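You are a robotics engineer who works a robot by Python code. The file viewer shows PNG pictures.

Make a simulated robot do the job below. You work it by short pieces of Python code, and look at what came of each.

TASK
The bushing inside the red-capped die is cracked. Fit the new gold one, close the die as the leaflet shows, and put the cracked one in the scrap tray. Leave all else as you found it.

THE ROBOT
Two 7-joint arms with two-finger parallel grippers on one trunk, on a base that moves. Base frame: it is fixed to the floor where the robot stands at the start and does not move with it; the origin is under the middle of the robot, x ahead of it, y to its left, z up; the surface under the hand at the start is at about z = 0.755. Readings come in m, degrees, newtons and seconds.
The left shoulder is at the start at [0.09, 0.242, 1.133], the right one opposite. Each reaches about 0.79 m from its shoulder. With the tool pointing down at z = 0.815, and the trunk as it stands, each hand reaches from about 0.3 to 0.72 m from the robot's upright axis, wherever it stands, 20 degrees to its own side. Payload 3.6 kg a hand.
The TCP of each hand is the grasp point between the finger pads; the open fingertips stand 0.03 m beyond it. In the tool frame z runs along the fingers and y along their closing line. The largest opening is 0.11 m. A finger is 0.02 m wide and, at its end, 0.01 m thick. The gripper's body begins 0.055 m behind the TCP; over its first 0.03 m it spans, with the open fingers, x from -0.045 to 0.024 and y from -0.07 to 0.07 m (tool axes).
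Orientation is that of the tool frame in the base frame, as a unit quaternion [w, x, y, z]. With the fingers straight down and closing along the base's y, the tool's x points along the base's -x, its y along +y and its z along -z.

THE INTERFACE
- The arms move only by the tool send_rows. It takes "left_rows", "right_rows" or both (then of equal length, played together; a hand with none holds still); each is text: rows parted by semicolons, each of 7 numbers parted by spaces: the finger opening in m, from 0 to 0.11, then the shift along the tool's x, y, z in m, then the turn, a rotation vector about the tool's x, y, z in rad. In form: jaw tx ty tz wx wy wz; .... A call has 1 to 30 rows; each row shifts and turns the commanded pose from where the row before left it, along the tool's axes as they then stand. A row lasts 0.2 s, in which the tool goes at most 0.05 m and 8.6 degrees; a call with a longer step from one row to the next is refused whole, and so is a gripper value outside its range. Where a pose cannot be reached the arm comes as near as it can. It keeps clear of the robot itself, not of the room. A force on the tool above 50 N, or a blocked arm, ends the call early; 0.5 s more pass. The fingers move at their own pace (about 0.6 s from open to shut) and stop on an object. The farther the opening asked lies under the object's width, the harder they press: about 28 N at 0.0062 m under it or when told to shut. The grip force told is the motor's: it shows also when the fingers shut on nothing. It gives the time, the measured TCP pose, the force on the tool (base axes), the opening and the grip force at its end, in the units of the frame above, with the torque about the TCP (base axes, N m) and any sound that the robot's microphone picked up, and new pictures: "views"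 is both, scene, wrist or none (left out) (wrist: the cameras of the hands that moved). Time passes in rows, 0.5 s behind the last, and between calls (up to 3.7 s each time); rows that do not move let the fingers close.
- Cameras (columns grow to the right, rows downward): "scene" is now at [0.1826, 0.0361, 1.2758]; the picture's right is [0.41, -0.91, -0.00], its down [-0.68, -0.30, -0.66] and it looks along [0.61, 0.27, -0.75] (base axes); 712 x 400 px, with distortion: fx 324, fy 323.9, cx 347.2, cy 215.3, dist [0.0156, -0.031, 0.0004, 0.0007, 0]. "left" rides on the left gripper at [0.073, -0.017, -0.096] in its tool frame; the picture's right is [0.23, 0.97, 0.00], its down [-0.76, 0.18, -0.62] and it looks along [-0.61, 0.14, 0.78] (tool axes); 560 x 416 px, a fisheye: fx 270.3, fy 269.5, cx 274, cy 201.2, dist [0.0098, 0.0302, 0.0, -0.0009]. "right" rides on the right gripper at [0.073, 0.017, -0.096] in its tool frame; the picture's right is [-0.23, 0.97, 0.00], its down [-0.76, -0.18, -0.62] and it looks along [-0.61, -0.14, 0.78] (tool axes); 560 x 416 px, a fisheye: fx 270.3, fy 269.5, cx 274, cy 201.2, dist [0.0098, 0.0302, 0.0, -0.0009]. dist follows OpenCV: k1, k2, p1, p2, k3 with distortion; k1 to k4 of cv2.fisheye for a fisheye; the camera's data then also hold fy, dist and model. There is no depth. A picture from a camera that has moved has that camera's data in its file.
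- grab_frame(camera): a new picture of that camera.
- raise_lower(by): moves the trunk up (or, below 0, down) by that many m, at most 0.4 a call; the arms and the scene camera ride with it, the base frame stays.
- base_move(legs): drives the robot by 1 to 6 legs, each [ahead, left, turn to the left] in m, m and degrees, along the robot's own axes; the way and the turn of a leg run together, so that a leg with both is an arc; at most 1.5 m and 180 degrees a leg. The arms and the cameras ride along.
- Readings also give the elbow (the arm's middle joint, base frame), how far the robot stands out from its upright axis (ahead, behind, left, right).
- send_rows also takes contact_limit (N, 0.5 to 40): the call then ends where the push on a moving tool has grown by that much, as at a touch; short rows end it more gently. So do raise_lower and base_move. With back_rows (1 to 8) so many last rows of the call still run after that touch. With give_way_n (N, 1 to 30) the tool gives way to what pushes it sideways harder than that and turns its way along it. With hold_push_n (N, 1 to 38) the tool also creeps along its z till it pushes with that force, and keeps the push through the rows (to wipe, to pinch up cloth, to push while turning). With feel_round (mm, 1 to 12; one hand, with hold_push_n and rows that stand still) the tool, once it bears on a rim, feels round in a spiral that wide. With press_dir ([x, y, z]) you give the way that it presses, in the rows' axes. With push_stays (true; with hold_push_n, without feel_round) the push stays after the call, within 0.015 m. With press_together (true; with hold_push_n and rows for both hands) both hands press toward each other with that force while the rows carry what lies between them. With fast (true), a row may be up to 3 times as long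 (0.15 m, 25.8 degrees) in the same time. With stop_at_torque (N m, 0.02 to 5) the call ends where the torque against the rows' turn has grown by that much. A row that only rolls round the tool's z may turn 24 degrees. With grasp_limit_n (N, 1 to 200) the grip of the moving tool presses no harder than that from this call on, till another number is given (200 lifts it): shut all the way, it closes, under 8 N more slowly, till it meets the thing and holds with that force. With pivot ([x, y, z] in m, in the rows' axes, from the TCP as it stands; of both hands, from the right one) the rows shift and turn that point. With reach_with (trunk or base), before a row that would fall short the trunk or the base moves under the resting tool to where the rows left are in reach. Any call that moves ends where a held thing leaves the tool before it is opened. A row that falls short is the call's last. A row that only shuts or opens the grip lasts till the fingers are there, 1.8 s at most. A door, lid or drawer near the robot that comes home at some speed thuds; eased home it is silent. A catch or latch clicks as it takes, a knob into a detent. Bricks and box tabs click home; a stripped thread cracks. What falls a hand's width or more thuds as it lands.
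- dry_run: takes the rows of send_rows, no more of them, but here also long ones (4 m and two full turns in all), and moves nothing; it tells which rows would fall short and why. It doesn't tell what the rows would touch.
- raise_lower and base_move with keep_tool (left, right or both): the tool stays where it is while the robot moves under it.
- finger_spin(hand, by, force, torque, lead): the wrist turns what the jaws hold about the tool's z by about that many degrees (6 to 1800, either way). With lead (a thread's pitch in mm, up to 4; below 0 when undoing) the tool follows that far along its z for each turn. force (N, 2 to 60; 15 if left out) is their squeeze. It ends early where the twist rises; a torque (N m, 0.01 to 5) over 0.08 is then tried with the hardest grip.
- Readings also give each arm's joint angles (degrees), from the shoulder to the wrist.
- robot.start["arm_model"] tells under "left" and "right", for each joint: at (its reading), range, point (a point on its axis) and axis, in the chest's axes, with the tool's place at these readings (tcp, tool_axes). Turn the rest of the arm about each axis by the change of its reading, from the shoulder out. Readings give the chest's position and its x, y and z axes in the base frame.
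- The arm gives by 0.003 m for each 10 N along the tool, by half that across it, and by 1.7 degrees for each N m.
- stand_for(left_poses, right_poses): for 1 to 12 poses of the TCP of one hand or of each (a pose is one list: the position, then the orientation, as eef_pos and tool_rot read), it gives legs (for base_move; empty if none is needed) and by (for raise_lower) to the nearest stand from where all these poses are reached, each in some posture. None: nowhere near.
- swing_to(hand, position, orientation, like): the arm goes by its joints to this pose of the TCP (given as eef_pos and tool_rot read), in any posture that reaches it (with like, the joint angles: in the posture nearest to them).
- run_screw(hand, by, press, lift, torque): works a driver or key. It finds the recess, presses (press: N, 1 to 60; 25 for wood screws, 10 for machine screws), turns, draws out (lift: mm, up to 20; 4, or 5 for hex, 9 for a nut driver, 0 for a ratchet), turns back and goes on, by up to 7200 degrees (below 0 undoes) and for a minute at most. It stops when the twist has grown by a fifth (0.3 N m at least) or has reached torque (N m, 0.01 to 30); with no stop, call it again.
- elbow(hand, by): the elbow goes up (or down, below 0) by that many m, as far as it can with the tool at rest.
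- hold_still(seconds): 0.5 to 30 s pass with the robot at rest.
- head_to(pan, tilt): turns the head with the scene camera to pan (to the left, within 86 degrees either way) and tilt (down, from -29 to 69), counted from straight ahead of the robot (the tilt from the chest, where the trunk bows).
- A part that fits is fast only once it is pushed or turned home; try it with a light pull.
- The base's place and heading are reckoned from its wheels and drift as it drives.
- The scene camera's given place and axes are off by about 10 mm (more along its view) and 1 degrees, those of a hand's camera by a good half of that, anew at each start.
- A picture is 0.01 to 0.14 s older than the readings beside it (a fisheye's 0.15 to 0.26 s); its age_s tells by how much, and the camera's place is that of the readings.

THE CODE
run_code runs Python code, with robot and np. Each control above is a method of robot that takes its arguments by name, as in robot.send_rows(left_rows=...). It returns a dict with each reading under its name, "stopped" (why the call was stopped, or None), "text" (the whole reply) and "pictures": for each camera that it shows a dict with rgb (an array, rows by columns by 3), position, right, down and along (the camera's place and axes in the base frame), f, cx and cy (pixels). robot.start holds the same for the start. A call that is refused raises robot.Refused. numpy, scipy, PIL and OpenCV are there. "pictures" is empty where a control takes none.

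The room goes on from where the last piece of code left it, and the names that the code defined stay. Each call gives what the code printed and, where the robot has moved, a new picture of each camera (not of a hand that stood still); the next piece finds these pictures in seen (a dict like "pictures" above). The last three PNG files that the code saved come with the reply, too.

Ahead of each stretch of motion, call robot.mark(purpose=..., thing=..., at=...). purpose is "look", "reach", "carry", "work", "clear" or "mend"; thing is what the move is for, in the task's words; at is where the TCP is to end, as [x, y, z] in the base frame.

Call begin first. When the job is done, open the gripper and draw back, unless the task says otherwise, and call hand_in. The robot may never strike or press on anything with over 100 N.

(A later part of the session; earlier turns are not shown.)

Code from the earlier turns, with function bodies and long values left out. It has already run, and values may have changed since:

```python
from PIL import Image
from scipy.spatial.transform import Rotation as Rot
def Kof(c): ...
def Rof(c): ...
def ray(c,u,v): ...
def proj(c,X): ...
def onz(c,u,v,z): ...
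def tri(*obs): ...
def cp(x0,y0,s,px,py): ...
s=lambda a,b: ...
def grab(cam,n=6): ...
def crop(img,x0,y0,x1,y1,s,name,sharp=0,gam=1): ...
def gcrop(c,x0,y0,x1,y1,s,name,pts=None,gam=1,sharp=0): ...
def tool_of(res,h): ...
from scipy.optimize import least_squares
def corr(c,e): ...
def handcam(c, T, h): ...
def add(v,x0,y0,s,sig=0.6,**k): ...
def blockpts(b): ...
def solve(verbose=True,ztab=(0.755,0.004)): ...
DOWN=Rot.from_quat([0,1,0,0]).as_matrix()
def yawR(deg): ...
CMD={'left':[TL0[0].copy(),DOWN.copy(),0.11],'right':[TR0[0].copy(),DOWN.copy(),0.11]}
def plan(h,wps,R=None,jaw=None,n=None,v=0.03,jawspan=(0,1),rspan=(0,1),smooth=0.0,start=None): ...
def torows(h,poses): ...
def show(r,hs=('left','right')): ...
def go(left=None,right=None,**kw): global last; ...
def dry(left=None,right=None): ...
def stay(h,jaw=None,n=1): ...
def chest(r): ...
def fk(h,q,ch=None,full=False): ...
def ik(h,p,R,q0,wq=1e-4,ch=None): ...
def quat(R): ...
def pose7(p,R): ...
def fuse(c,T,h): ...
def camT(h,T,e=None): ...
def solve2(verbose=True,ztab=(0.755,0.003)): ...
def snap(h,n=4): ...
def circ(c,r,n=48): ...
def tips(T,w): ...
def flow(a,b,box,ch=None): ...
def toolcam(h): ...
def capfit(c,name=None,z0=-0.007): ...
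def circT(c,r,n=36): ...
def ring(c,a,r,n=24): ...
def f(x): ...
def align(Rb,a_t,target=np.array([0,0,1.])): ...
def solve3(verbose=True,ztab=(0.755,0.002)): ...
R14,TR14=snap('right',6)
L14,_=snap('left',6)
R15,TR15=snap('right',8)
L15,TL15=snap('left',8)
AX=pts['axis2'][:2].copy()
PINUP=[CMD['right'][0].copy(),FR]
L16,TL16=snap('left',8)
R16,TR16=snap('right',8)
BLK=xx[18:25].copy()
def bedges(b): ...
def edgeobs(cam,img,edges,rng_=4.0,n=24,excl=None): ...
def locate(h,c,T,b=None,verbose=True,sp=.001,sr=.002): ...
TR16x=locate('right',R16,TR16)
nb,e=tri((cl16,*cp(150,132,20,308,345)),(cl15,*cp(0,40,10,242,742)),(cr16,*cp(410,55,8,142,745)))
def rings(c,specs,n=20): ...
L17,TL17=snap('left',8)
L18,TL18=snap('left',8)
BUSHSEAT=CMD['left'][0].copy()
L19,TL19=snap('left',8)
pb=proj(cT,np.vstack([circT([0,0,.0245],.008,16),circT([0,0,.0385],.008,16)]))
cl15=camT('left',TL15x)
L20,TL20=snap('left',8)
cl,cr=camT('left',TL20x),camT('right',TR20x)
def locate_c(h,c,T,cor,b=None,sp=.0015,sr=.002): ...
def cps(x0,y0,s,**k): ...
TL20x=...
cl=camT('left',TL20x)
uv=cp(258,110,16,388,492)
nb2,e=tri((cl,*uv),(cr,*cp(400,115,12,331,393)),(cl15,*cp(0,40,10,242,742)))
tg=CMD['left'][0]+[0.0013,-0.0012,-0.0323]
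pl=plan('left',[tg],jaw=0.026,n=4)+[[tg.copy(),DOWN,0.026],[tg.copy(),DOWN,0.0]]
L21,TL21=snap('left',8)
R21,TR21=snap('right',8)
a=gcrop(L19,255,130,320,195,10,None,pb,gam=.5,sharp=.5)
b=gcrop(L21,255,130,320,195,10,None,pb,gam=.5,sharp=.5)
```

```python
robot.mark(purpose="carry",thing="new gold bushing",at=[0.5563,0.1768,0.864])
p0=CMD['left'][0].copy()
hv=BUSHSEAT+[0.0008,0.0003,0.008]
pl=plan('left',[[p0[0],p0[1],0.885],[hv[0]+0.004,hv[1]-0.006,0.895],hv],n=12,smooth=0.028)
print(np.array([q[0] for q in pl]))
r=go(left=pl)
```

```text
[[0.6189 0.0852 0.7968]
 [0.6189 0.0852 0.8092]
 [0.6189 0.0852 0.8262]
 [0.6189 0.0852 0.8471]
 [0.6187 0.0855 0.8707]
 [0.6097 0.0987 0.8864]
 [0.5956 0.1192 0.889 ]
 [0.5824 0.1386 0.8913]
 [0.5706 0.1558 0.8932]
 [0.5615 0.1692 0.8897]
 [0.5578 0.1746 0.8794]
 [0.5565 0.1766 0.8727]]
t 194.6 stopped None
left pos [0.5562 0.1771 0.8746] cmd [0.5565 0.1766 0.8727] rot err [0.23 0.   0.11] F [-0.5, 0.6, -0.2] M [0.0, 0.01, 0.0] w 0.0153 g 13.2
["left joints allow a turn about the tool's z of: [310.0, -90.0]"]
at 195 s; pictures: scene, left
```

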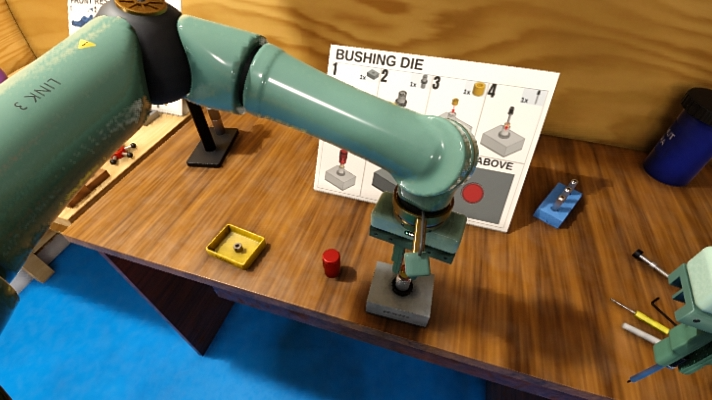

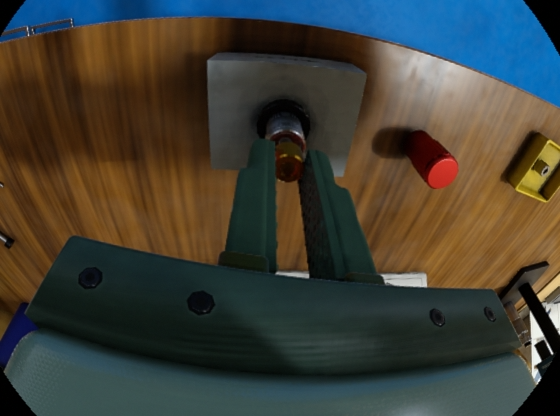

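```python
L22,TL22=snap('left',8);R22,TR22=snap('right',8)
def bedges(b,camp=None):
    p=blockpts(b); L=[('NLt','FLt'),('FLt','FRt'),('FRt','NRt'),('NRt','NLt')]
    if camp is not None:
        q=Rot.from_euler('z',-b[2]).apply(np.array(camp)-[b[0],b[1],0])
        if q[0]<-b[3]/2-.012: L=L[:3]+[('NRb','NLb')]
    return [(p[a],p[c]) for a,c in L]
def locate(h,c,T,b=None,verbose=True,sp=.002,sr=.0015,F=None,ret=False):
    b=BLK if b is None else b; F=F or fuse(c,T,h); x=np.zeros(6)
    def TT_(x): return (F[0]+x[:3],Rot.from_rotvec(x[3:]).as_matrix()@F[1])
    for rg in(5,3,2,1.5):
        cm=camT(h,TT_(x)); eo=edgeobs(cm,c['rgb'],bedges(b,cm['position']),rg,n=32)
        XX=np.array([e[0] for e in eo]);UV=np.array([e[1] for e in eo]);NN=np.array([e[2] for e in eo])
        def f(x):
            e=((proj(camT(h,TT_(x)),XX)-UV)*NN).sum(1)/.5
            return np.r_[np.sign(e)*np.sqrt(np.log1p(e*e)),x[:3]/sp,x[3:]/sr]
        so=least_squares(f,x,x_scale=.001); x=so.x
    if verbose: print(h,'n',len(eo),'med px',round(float(np.median(np.abs(so.fun[:-6]))*.5),2),'pos',TT_(x)[0],'d',np.round(x[:3]*1000,1),'drot',np.round(np.degrees(x[3:]),2))
    return (TT_(x),UV) if ret else TT_(x)
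TL18x,u18=locate('left',L18,TL18,ret=True);TL19x=locate('left',L19,TL19);TL17x=locate('left',L17,TL17);TL16x=locate('left',L16,TL16);TL22x,u22=locate('left',L22,TL22,ret=True)
a=gcrop(L18,195,45,380,195,4,None,u18,gam=.55);b=gcrop(L22,195,45,380,195,4,None,u22,gam=.55)
Image.fromarray(np.hstack([a,b])).save('e.png')
def seat(T): return proj(camT('left',T),rings(AX,[(.8305,.0105),(.8305,.0085)],24))
a=gcrop(L18,255,95,320,195,10,None,np.vstack([seat(TL18x)]),gam=.5,sharp=.5);b=gcrop(L22,255,95,320,195,10,None,np.vstack([seat(TL22x)]),gam=.5,sharp=.5)
Image.fromarray(np.hstack([a,b])).save('l.png')
gcrop(R22,480,80,560,150,14,'r.png',gam=.55,sharp=.5)
```

```text
left n 103 med px 0.11 pos [0.5557 0.176  0.8641] d [-0.1 -0.   0.1] drot [-0.01 -0.02  0.03]
left n 94 med px 0.13 pos [0.5564 0.1771 0.8895] d [ 0.2 -0.5 -3. ] drot [-0.01  0.    0.04]
left n 105 med px 0.13 pos [0.5538 0.1773 0.8606] d [-0.5  0.1  0.9] drot [ 0.01 -0.02  0.06]
left n 100 med px 0.12 pos [0.5582 0.1783 0.8885] d [0.2 1.9 2.4] drot [ 0.01 -0.01  0.03]
left n 100 med px 0.11 pos [0.5567 0.177  0.8766] d [ 0.4 -0.2  2. ] drot [-0.   -0.02 -0.  ]
at 195 s; pictures: e.png, l.png, r.png
```

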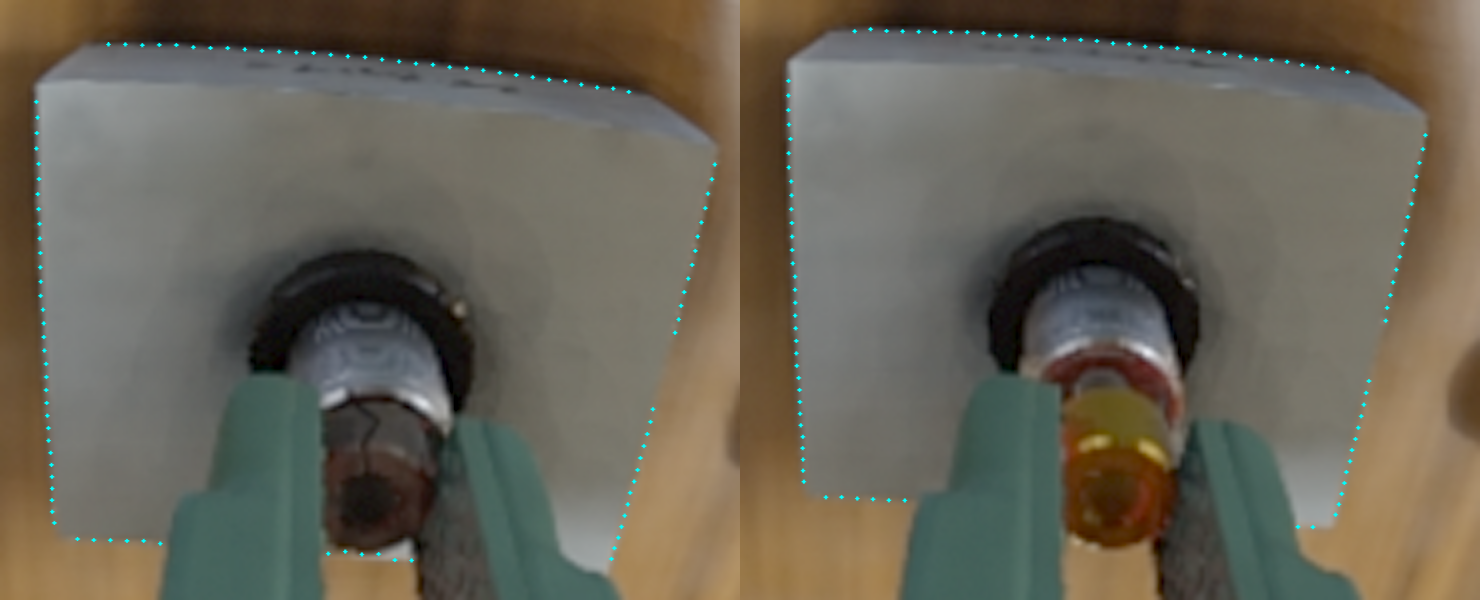

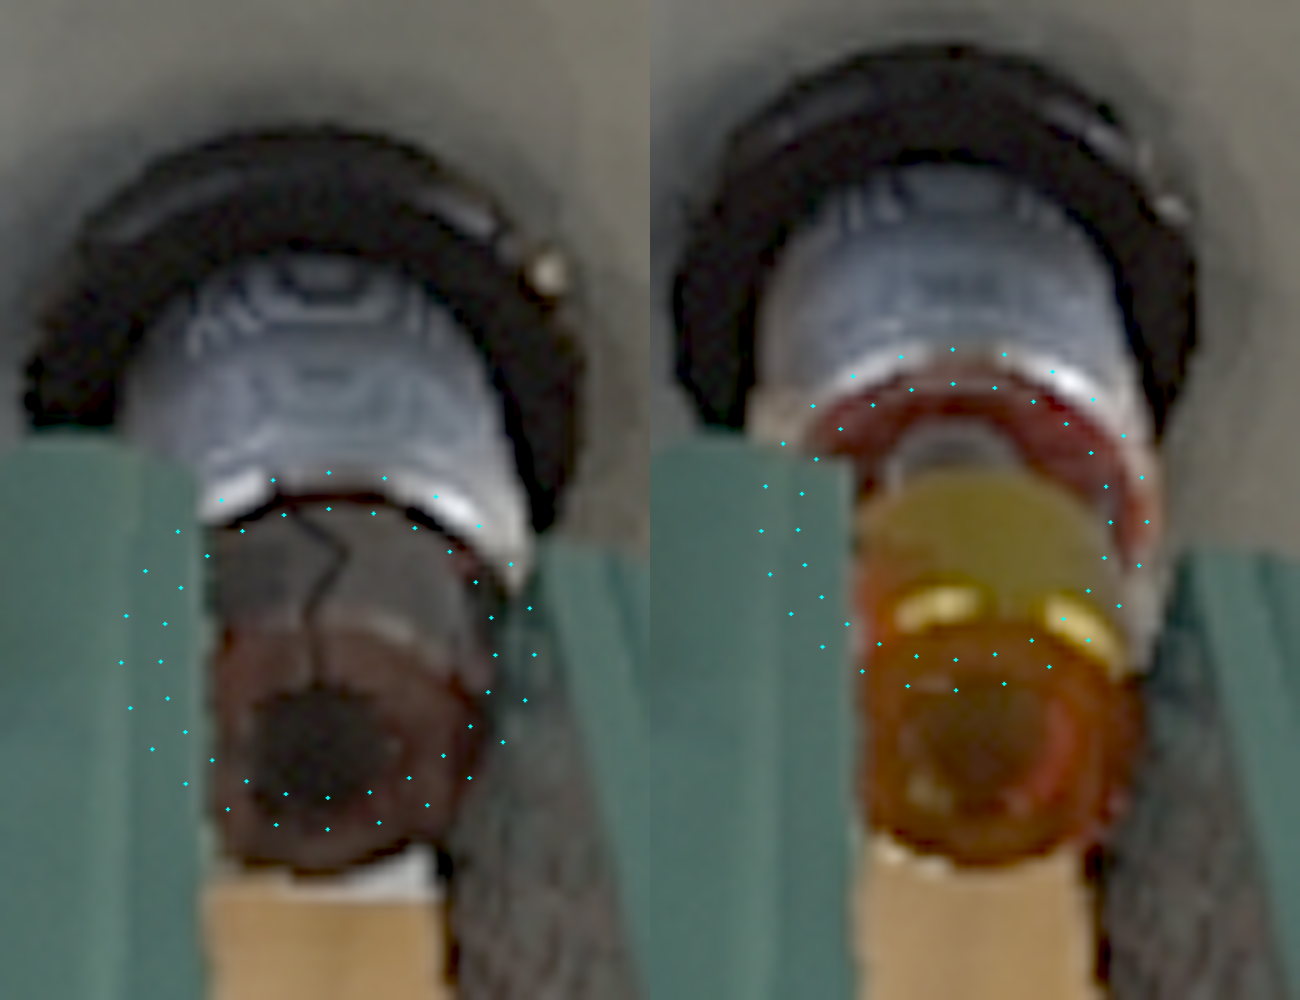

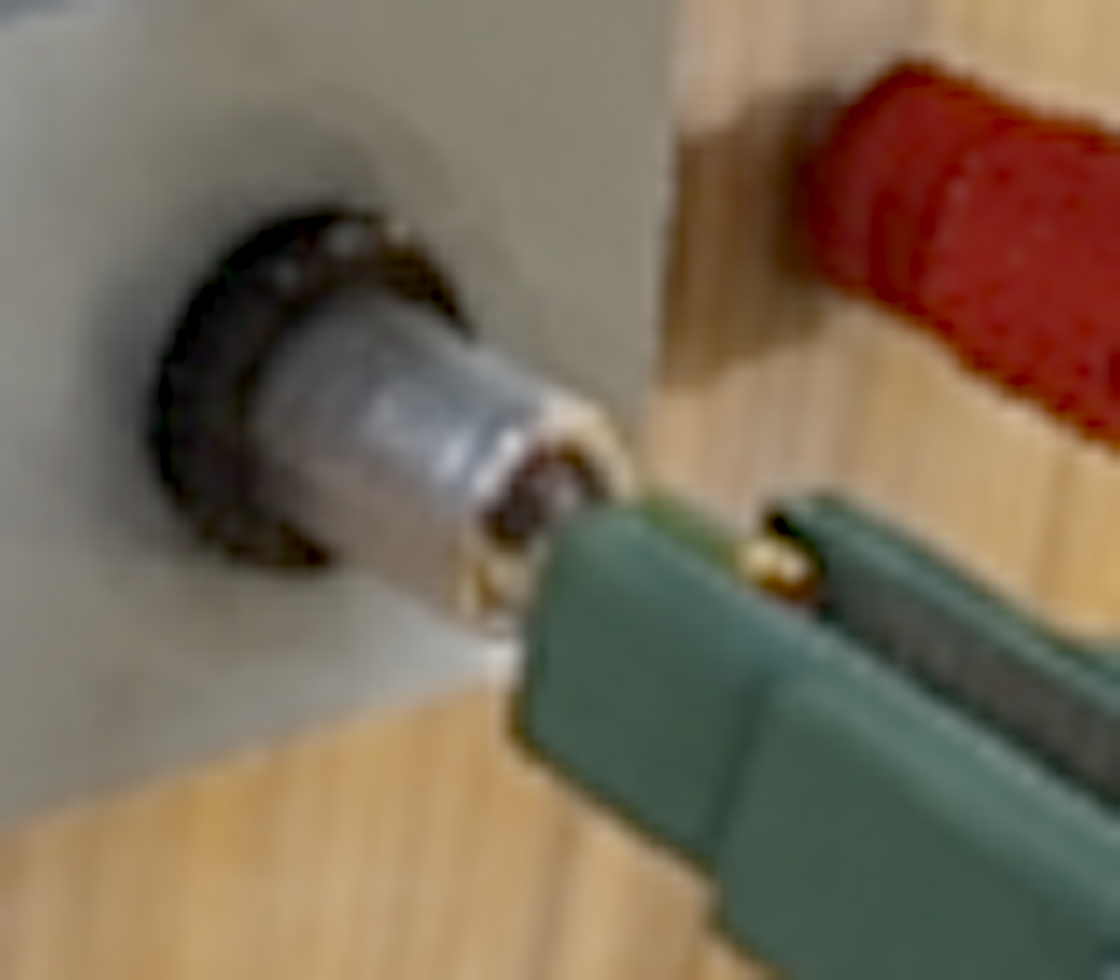

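```python
p0=CMD['left'][0].copy(); q=p0+[-0.0003,-0.0005,0]
r=go(left=plan('left',[q+[0,0,-0.004],q+[0,0,-0.0165]],n=7),contact_limit=3.5)
CMD['left'][0][:2]=q[:2]
L23,TL23=snap('left',8);TL23x=locate('left',L23,TL23)
a=gcrop(L18,255,95,320,195,10,None,np.vstack([seat(TL18x)]),gam=.5,sharp=.5);b=gcrop(L23,255,95,320,195,10,None,np.vstack([seat(TL23x)]),gam=.5,sharp=.5)
Image.fromarray(np.hstack([a,b])).save('l.png')
```

```text
t 196.2 stopped stopped in row 5 (left hand): the force on the tool changed by as much as was asked; the commanded pose now lies on the row's line, as far along as the tool got
left pos [0.5539 0.1761 0.8661] cmd [0.5539 0.1761 0.8661] rot err [ 0.11 -0.11  0.11] F [0.2, 0.2, 0.7] M [-0.01, 0.0, 0.01] w 0.0153 g 13.7
["left joints allow a turn about the tool's z of: [290.0, -90.0]", "stopped in row 5 (left hand): the force on the tool changed by as much as was asked; the commanded pose now lies on the row's line, as far along as the tool got"]
left n 103 med px 0.13 pos [0.5552 0.1764 0.8663] d [0.6 0.1 0.2] drot [ 0.01 -0.02  0.05]
at 196 s; pictures: scene, left, l.png
```

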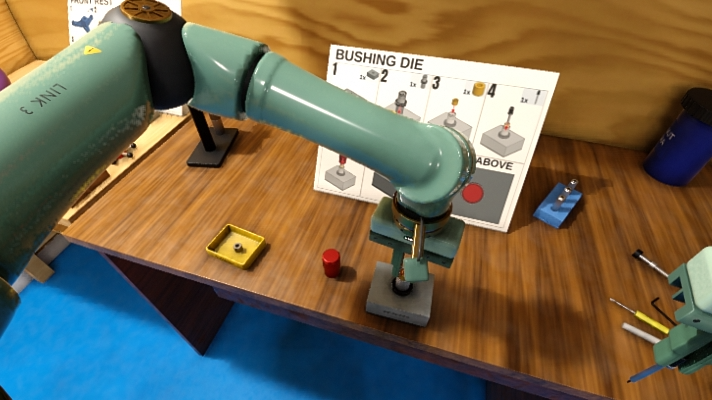

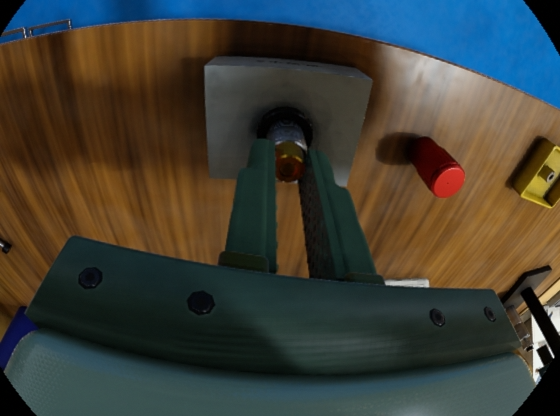

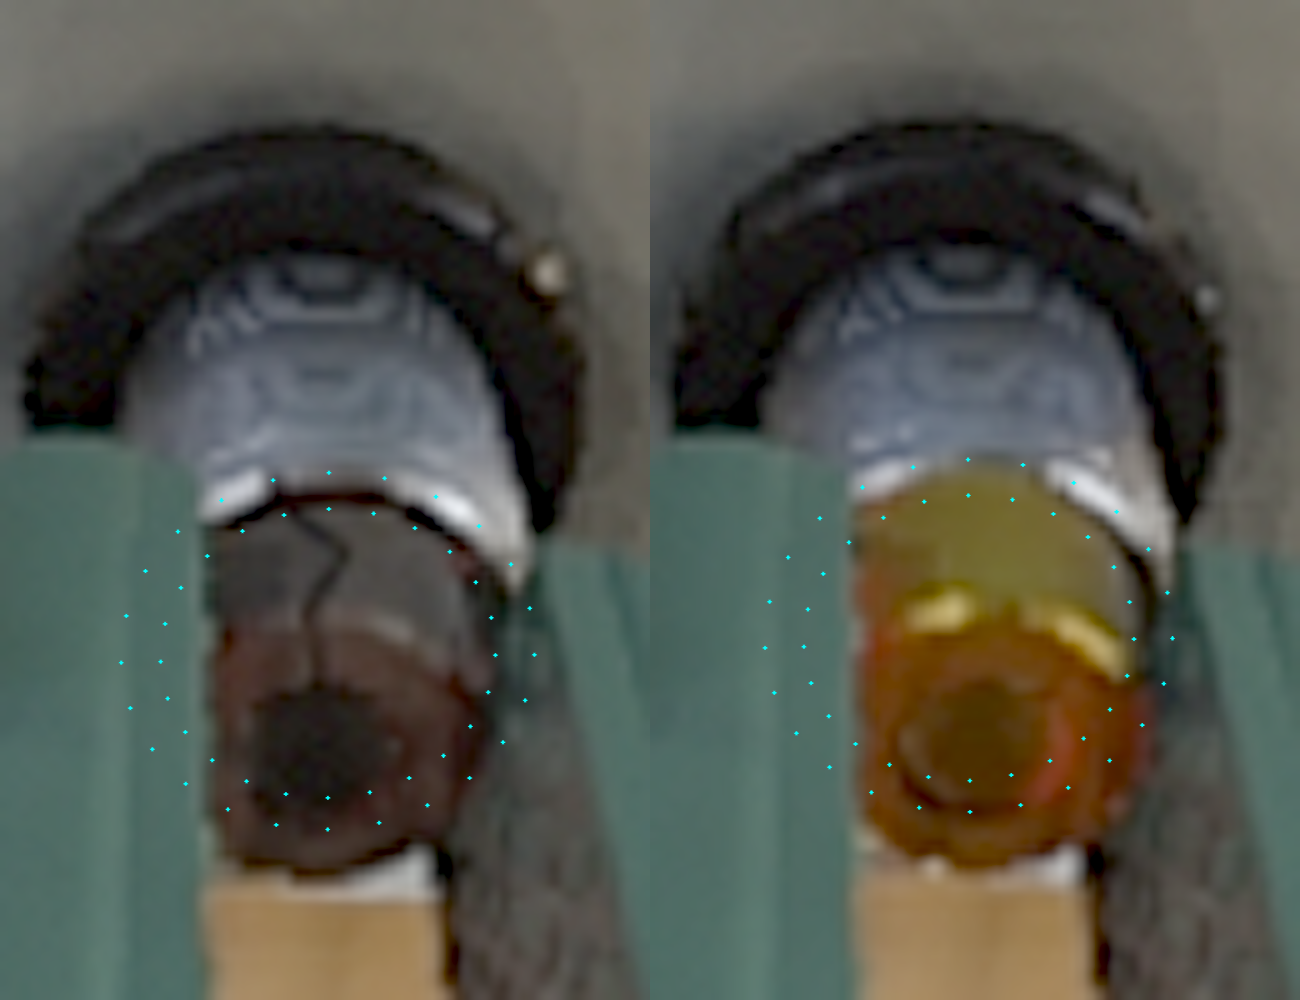

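```python
p0=CMD['left'][0].copy(); q=p0+[0.0015,0.0,0]
r=go(left=[[p0+[0.0007,0,0.0006],DOWN,0.0],[q+[0,0,0.0006],DOWN,0.0]]+[[q+[0,0,-z],DOWN,0.0] for z in(0.0005,0.0018,0.003,0.0042,0.0054,0.0066)],contact_limit=3.5)
CMD['left'][0][:2]=q[:2]
L24,TL24=snap('left',8);TL24x=locate('left',L24,TL24)
a=gcrop(L18,255,95,320,195,10,None,np.vstack([seat(TL18x)]),gam=.5,sharp=.5);b=gcrop(L24,255,95,320,195,10,None,np.vstack([seat(TL24x)]),gam=.5,sharp=.5)
Image.fromarray(np.hstack([a,b])).save('l.png')
```

```text
t 198.3 stopped stopped in row 8 (left hand): the force on the tool changed by as much as was asked; the commanded pose now lies on the row's line, as far along as the tool got
left pos [0.5577 0.1773 0.8616] cmd [0.5577 0.1773 0.8616] rot err [ 0.23 -0.11  0.11] F [1.2, 0.3, -0.7] M [0.0, -0.07, 0.01] w 0.0153 g 13.7
["left joints allow a turn about the tool's z of: [290.0, -90.0]", "stopped in row 8 (left hand): the force on the tool changed by as much as was asked; the commanded pose now lies on the row's line, as far along as the tool got"]
left n 106 med px 0.14 pos [0.5572 0.1768 0.8623] d [-0.4 -0.4  0.4] drot [-0.01 -0.02  0.03]
at 198 s; pictures: scene, left, l.png
```

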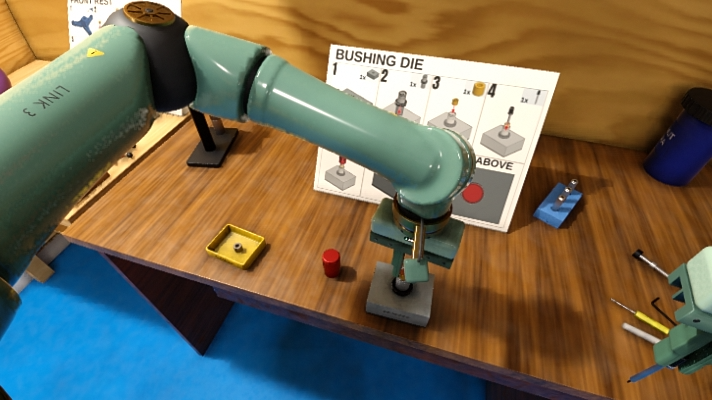

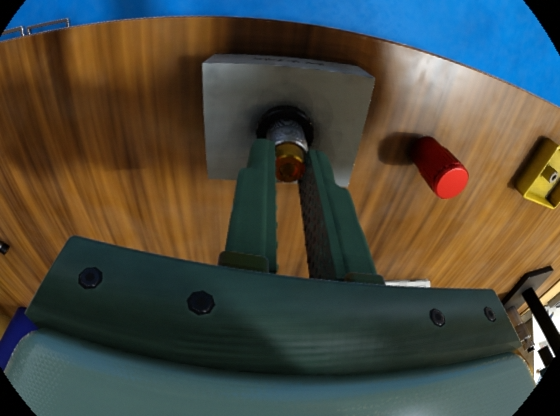

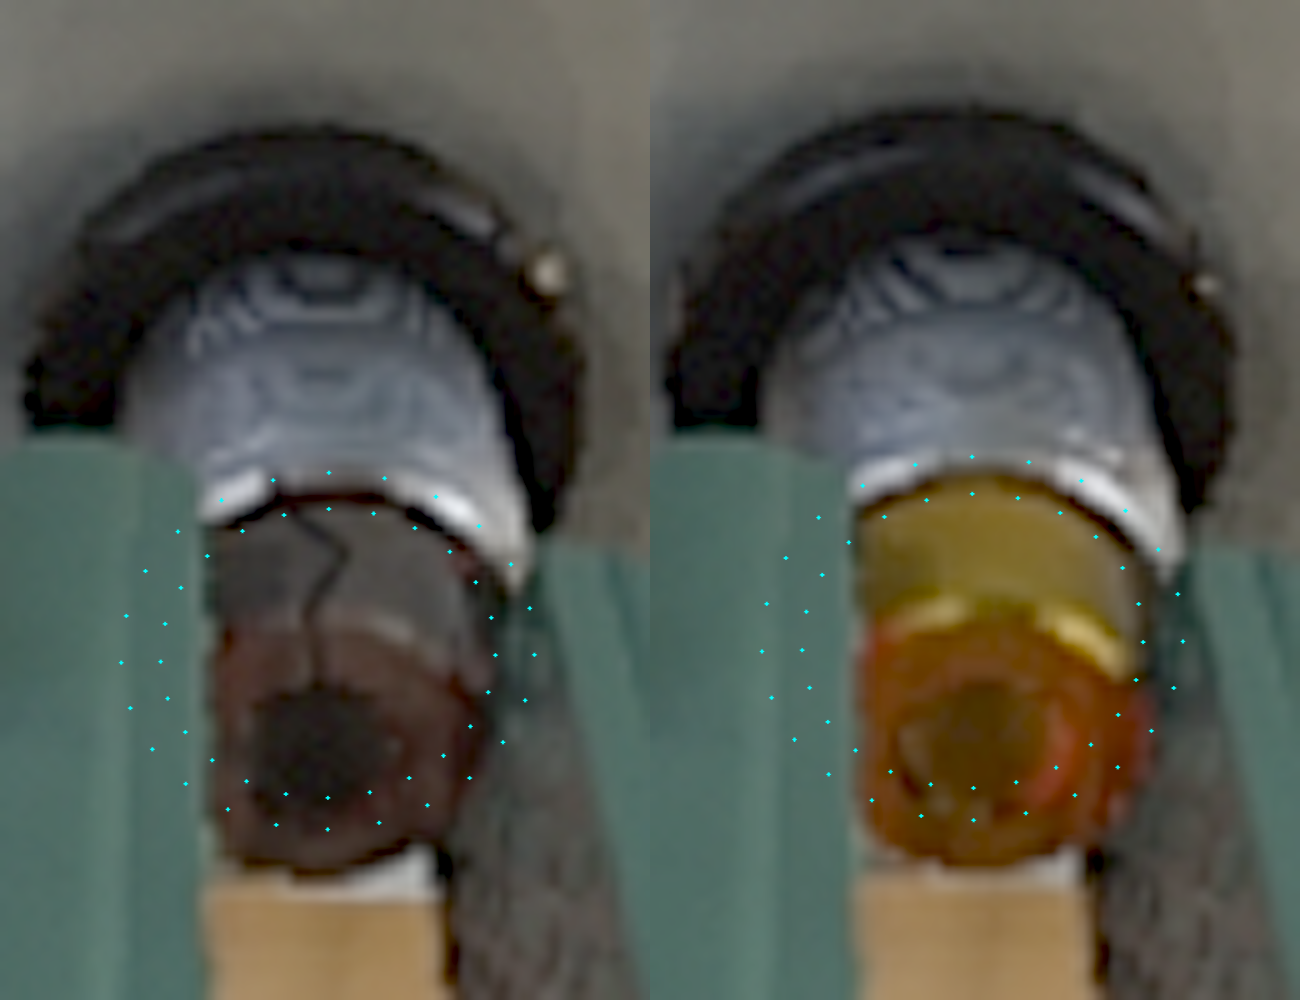

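```python
robot.mark(purpose="clear",thing="new gold bushing",at=[0.556,0.385,0.925])
p0=CMD['left'][0].copy()
lp=[[p0.copy(),DOWN,0.022],[p0.copy(),DOWN,0.03]]
lp+=plan('left',[p0+[0,0,0.05],[0.556,0.385,0.925]],jaw=0.05,n=10,smooth=0.02,start=lp[-1])
print(np.array([q[0] for q in lp]))
r=go(left=lp)
```

```text
[[0.5577 0.1761 0.8616]
 [0.5577 0.1761 0.8616]
 [0.5577 0.1761 0.8727]
 [0.5577 0.1761 0.8926]
 [0.5576 0.1888 0.9124]
 [0.5574 0.2218 0.9145]
 [0.5571 0.2577 0.9168]
 [0.5568 0.2935 0.9191]
 [0.5565 0.3265 0.9213]
 [0.5563 0.354  0.923 ]
 [0.5561 0.374  0.9243]
 [0.556  0.385  0.925 ]]
t 201.1 stopped None
left pos [0.5543 0.3853 0.9233] cmd [0.556 0.385 0.925] rot err [ 0.   -0.23 -0.11] F [-0.7, 0.6, 0.7] M [0.0, -0.02, -0.01] w 0.0497 g 0.1
["left joints allow a turn about the tool's z of: [290.0, -100.0]"]
at 201 s; pictures: scene, left
```

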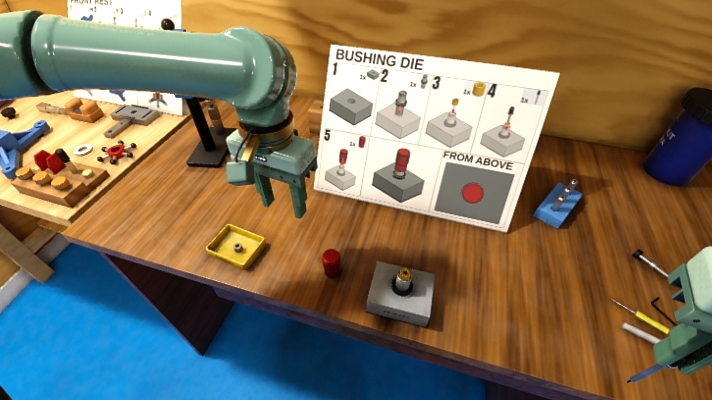

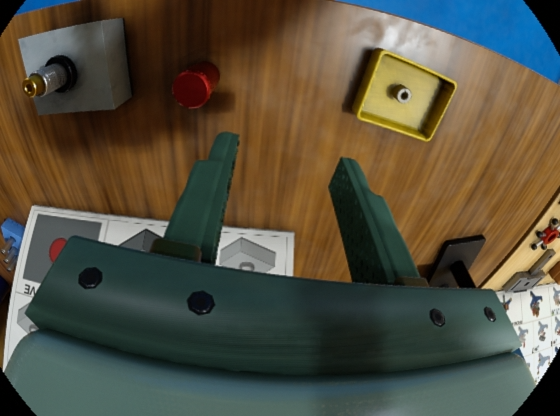

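```python
L25,TL25=snap('left',8);TL25x=locate('left',L25,TL25);R25,TR25=snap('right',8);TR25x=locate('right',R25,TR25)
TL15x=locate('left',L15,TL15)
sp=[(.8394,.0078),(.8305,.0105)]
a=gcrop(L15,10,50,85,110,9,None,proj(camT('left',TL15x),rings(AX,sp,14)),gam=.55,sharp=.5);b=gcrop(L25,10,50,85,110,9,None,proj(camT('left',TL25x),rings(AX,sp,14)),gam=.55,sharp=.5)
c=gcrop(R16,480,88,555,148,9,None,proj(camT('right',TR16x),rings(AX,sp,14)),gam=.55,sharp=.5);d=gcrop(R25,480,88,555,148,9,None,proj(camT('right',TR25x),rings(AX,sp,14)),gam=.55,sharp=.5)
Image.fromarray(np.vstack([np.hstack([a,b]),np.hstack([c,d])])).save('l.png')
```

```text
left n 118 med px 0.06 pos [0.5563 0.3781 0.9226] d [ 0.7 -7.2 -1. ] drot [ 0.    0.01 -0.01]
right n 124 med px 0.16 pos [ 0.4999 -0.0972  0.9745] d [ 1.6  3.1 -1.9] drot [0.02 0.01 0.01]
left n 108 med px 0.07 pos [0.5557 0.3833 0.9242] d [ 0.9 -1.7 -1. ] drot [ 0.05 -0.01  0.  ]
at 201 s; pictures: l.png
```

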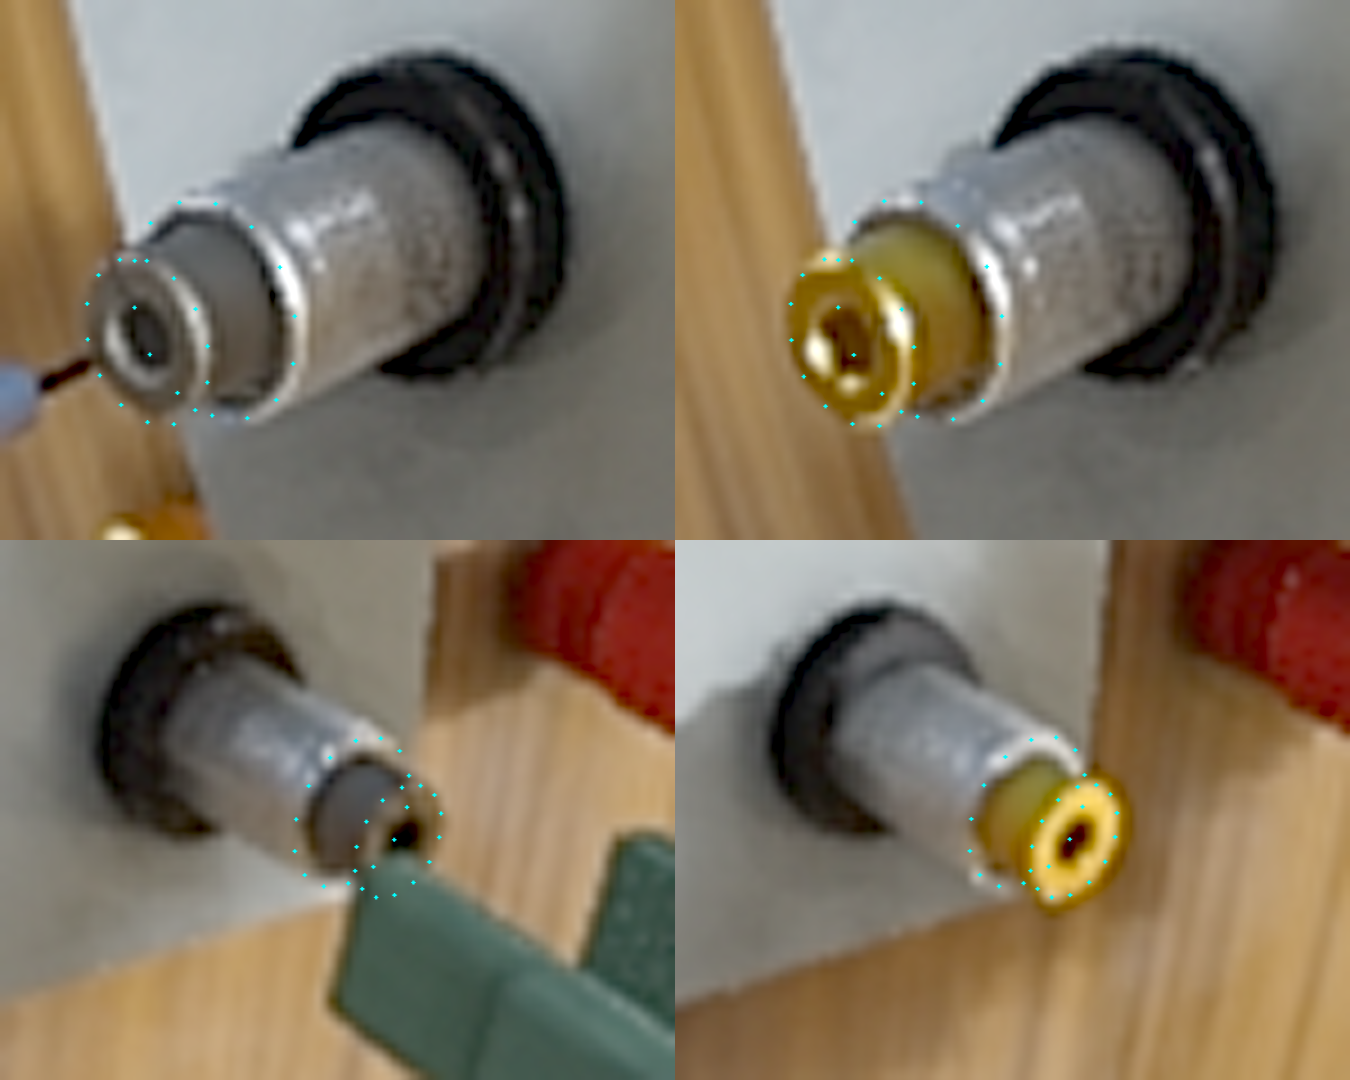

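```python
robot.mark(purpose="carry",thing="pin of the die",at=[0.5562,0.1768,0.874])
pu=PINUP[0]
rp=plan('right',[pu+[0,-0.004,0.026],pu+[0,0,0.001]],n=11,smooth=0.02)
print(np.array([q[0] for q in rp]))
r=go(right=rp)
```

```text
[[ 0.5023 -0.0888  0.975 ]
 [ 0.5063 -0.069   0.975 ]
 [ 0.5119 -0.0417  0.9749]
 [ 0.5186 -0.0085  0.9749]
 [ 0.5261  0.0284  0.9748]
 [ 0.5339  0.0665  0.9748]
 [ 0.5414  0.1035  0.9747]
 [ 0.5482  0.1366  0.9747]
 [ 0.5537  0.1639  0.9744]
 [ 0.5557  0.176   0.9609]
 [ 0.5558  0.1778  0.9496]]
t 203.7 stopped None
right pos [0.554  0.1773 0.9514] cmd [0.5558 0.1778 0.9496] rot err [-0.11  0.23 -0.23] F [0.1, -0.5, -0.4] M [-0.01, -0.03, 0.0] w 0.0115 g 16.9
["right joints allow a turn about the tool's z of: [320.0, -40.0]"]
at 204 s; pictures: scene, right
```

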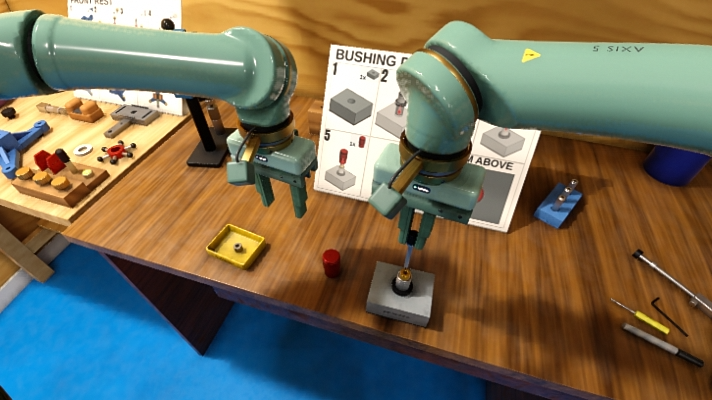

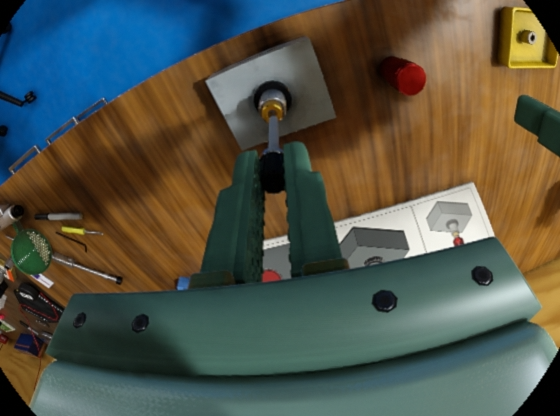

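```python
R26,TR26=snap('right',8);TR26x=locate('right',R26,TR26);L26,TL26=snap('left',8);TL26x=locate('left',L26,TL26)
TR15x=locate('right',R15,TR15);TR14x=locate('right',R14,TR14)
cr,cl=camT('right',TR26x),camT('left',TL26x)
X=[[*AX,z] for z in(.8394,.845,.85,.855,.86,.87,.88,.89,.90)]
a=gcrop(R15,245,75,305,195,9,None,proj(camT('right',TR15x),X),gam=.55,sharp=.5);b=gcrop(R26,245,75,305,195,9,None,proj(cr,X),gam=.55,sharp=.5)
Image.fromarray(np.hstack([a,b])).save('r.png')
a=gcrop(L15,0,65,55,115,12,None,proj(camT('left',TL15x),X),gam=.55,sharp=.5);b=gcrop(L26,0,65,55,115,12,None,proj(cl,X),gam=.55,sharp=.5)
Image.fromarray(np.hstack([a,b])).save('l.png')
```

```text
right n 124 med px 0.06 pos [0.5534 0.178  0.9507] d [-1.2  0.3 -0.2] drot [ 0.01  0.02 -0.03]
left n 105 med px 0.09 pos [0.5567 0.3833 0.9226] d [ 1.3 -1.7 -0.7] drot [ 0.05 -0.    0.04]
right n 125 med px 0.05 pos [0.5551 0.1783 0.9492] d [-0.9  0.8 -2.4] drot [ 0.01  0.01 -0.02]
right n 106 med px 0.06 pos [0.5563 0.1775 0.8756] d [-0.5 -0.2  0.8] drot [ 0.03  0.02 -0.05]
at 204 s; pictures: r.png, l.png
```

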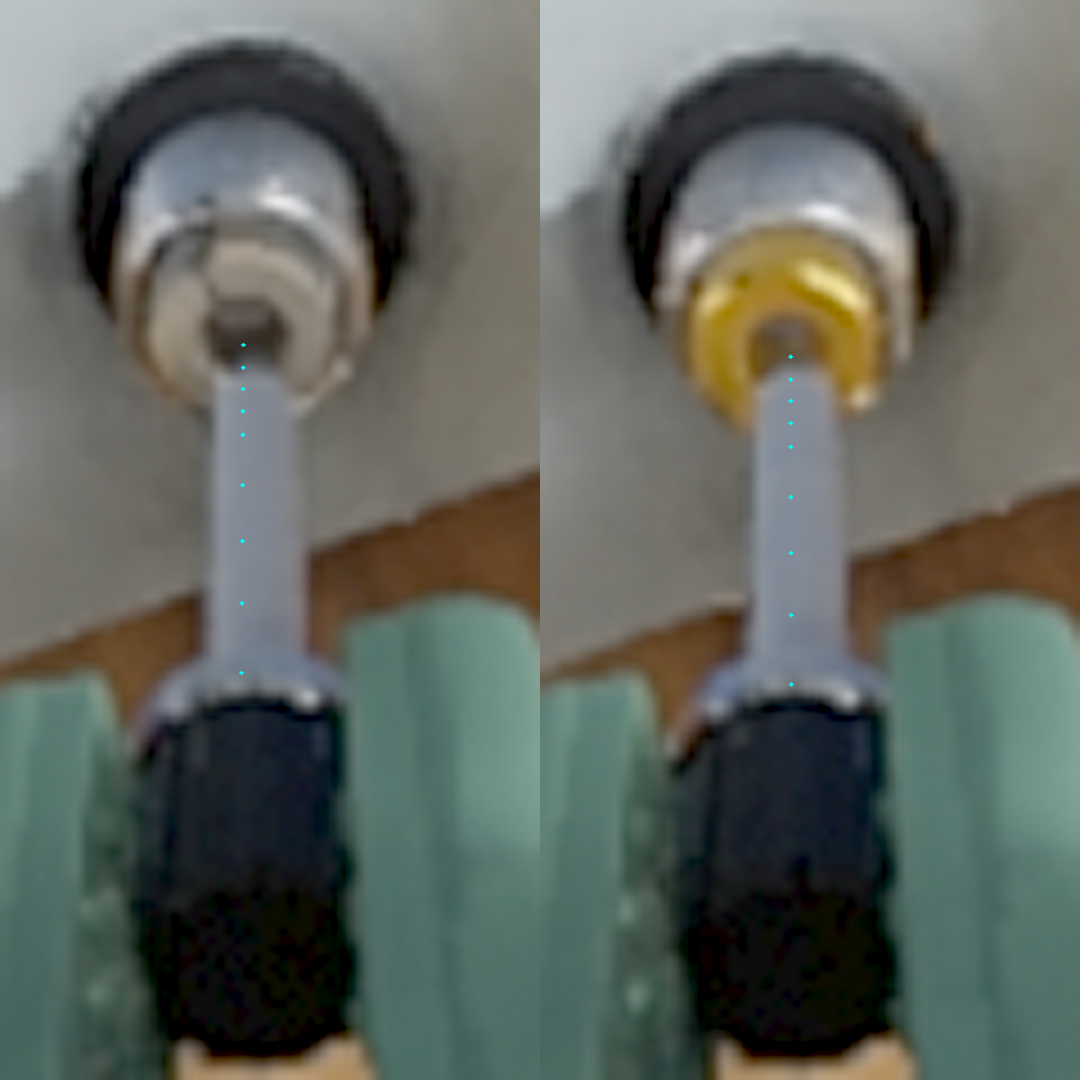

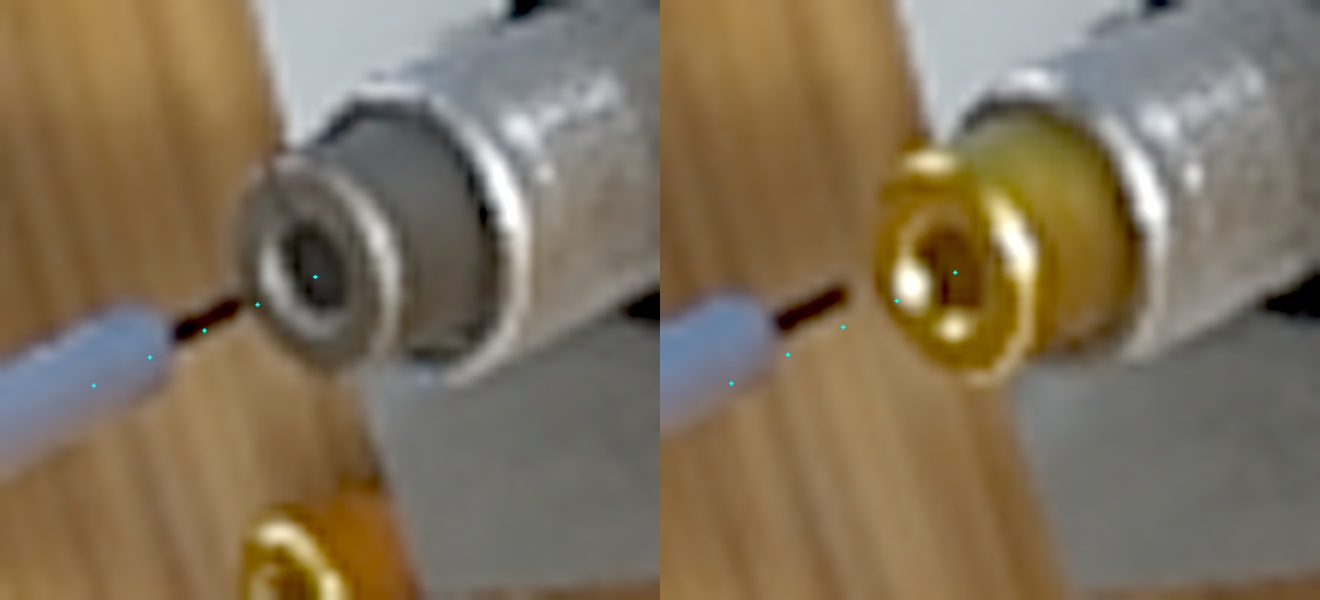

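```python
p0=CMD['right'][0].copy(); q=p0+[0.0027,-0.0003,0]
r=go(right=plan('right',[q+[0,0,-0.004],q+[0,0,-0.012]],n=4),contact_limit=3)
R27,TR27=snap('right',8);TR27x=locate('right',R27,TR27);L27,TL27=snap('left',8);TL27x=locate('left',L27,TL27)
cr,cl=camT('right',TR27x),camT('left',TL27x)
a=gcrop(R27,245,80,305,140,11,None,proj(cr,X),gam=.55,sharp=.5);b=gcrop(L27,0,62,55,117,12,None,proj(cl,X),gam=.55,sharp=.5)
Image.fromarray(np.hstack([a,b])).save('l.png')
```

```text
t 204.9 stopped None
right pos [0.5576 0.1765 0.9387] cmd [0.5585 0.1775 0.9376] rot err [-0.11  0.11 -0.11] F [-0.4, -0.3, -0.8] M [-0.02, -0.01, 0.0] w 0.0115 g 16.9
["right joints allow a turn about the tool's z of: [320.0, -40.0]"]
right n 122 med px 0.06 pos [0.5575 0.1763 0.9393] d [-0.8 -0.4  0.7] drot [ 0.01  0.02 -0.05]
left n 105 med px 0.08 pos [0.5566 0.3833 0.9228] d [ 1.2 -1.7 -0.4] drot [ 0.04 -0.01  0.03]
at 205 s; pictures: scene, right, l.png
```

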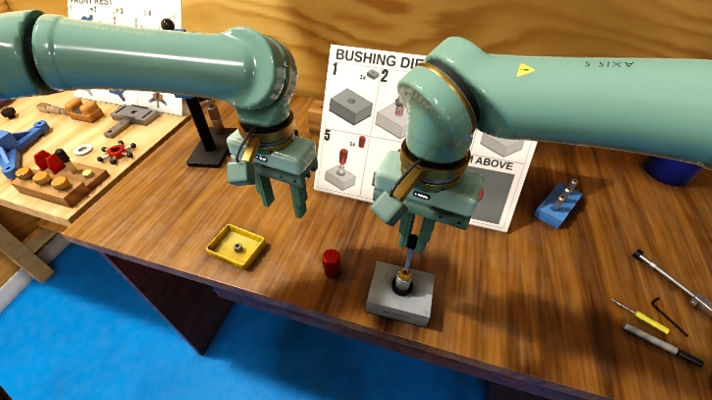

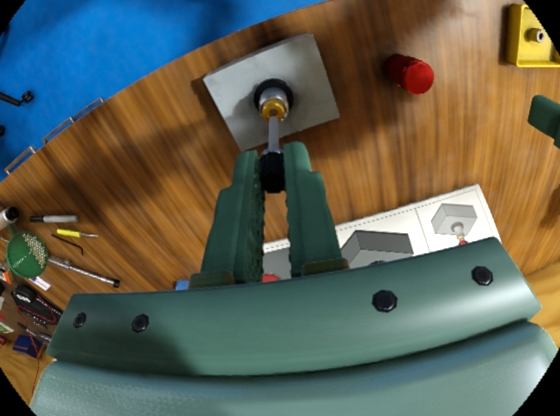

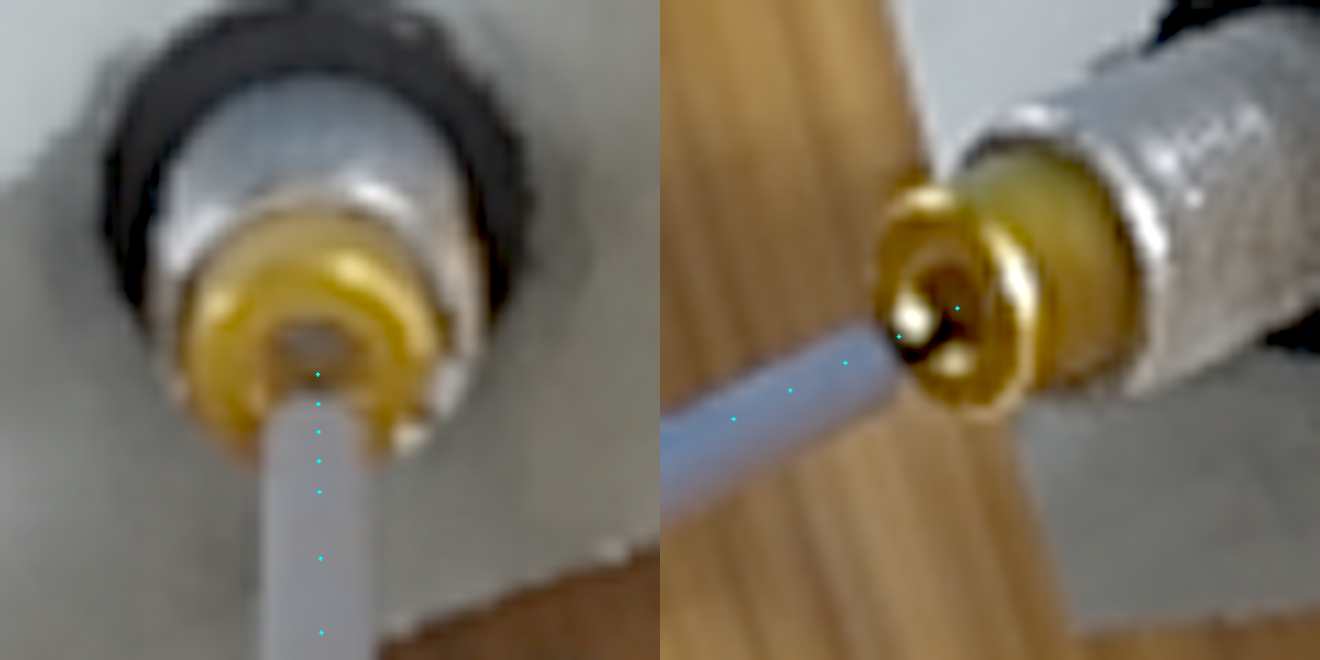

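```python
p0=CMD['right'][0].copy(); q=p0+[-0.0007,0.0005,0]
rp=[[p0+[-0.0007,0.0005,-0.002],DOWN,0.0]]+[[q+[0,0,-z],DOWN,0.0] for z in(.005,.008,.012,.018,.026,.034,.042,.05,.056,.060,.063,.0655,.068)]
r=go(right=rp,contact_limit=3)
CMD['right'][0][:2]=q[:2]
R28,TR28=snap('right',8);TR28x=locate('right',R28,TR28);L28,TL28=snap('left',8)
a=gcrop(R14,240,90,305,200,8,None,None,gam=.55,sharp=.5);b=gcrop(R28,240,90,305,200,8,None,None,gam=.55,sharp=.5)
Image.fromarray(np.hstack([a,b])).save('r.png')
a=gcrop(L14,0,55,75,125,9,None,None,gam=.55,sharp=.5);b=gcrop(L28,0,55,75,125,9,None,None,gam=.55,sharp=.5)
Image.fromarray(np.hstack([a,b])).save('l.png')
```

```text
t 207.0 stopped stopped in row 7 (right hand): the force on the tool changed by as much as was asked; the commanded pose now lies on the row's line, as far along as the tool got
right pos [0.557  0.1768 0.9175] cmd [0.557  0.1768 0.9175] rot err [-0.23  0.23 -0.11] F [-0.4, -0.6, -0.1] M [-0.04, 0.03, -0.01] w 0.0115 g 17.0
["right joints allow a turn about the tool's z of: [320.0, -50.0]", "stopped in row 7 (right hand): the force on the tool changed by as much as was asked; the commanded pose now lies on the row's line, as far along as the tool got"]
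right n 114 med px 0.06 pos [0.5573 0.1777 0.9175] d [ 0.1 -0.3  0.3] drot [-0.    0.   -0.01]
at 207 s; pictures: scene, right, r.png, l.png
```

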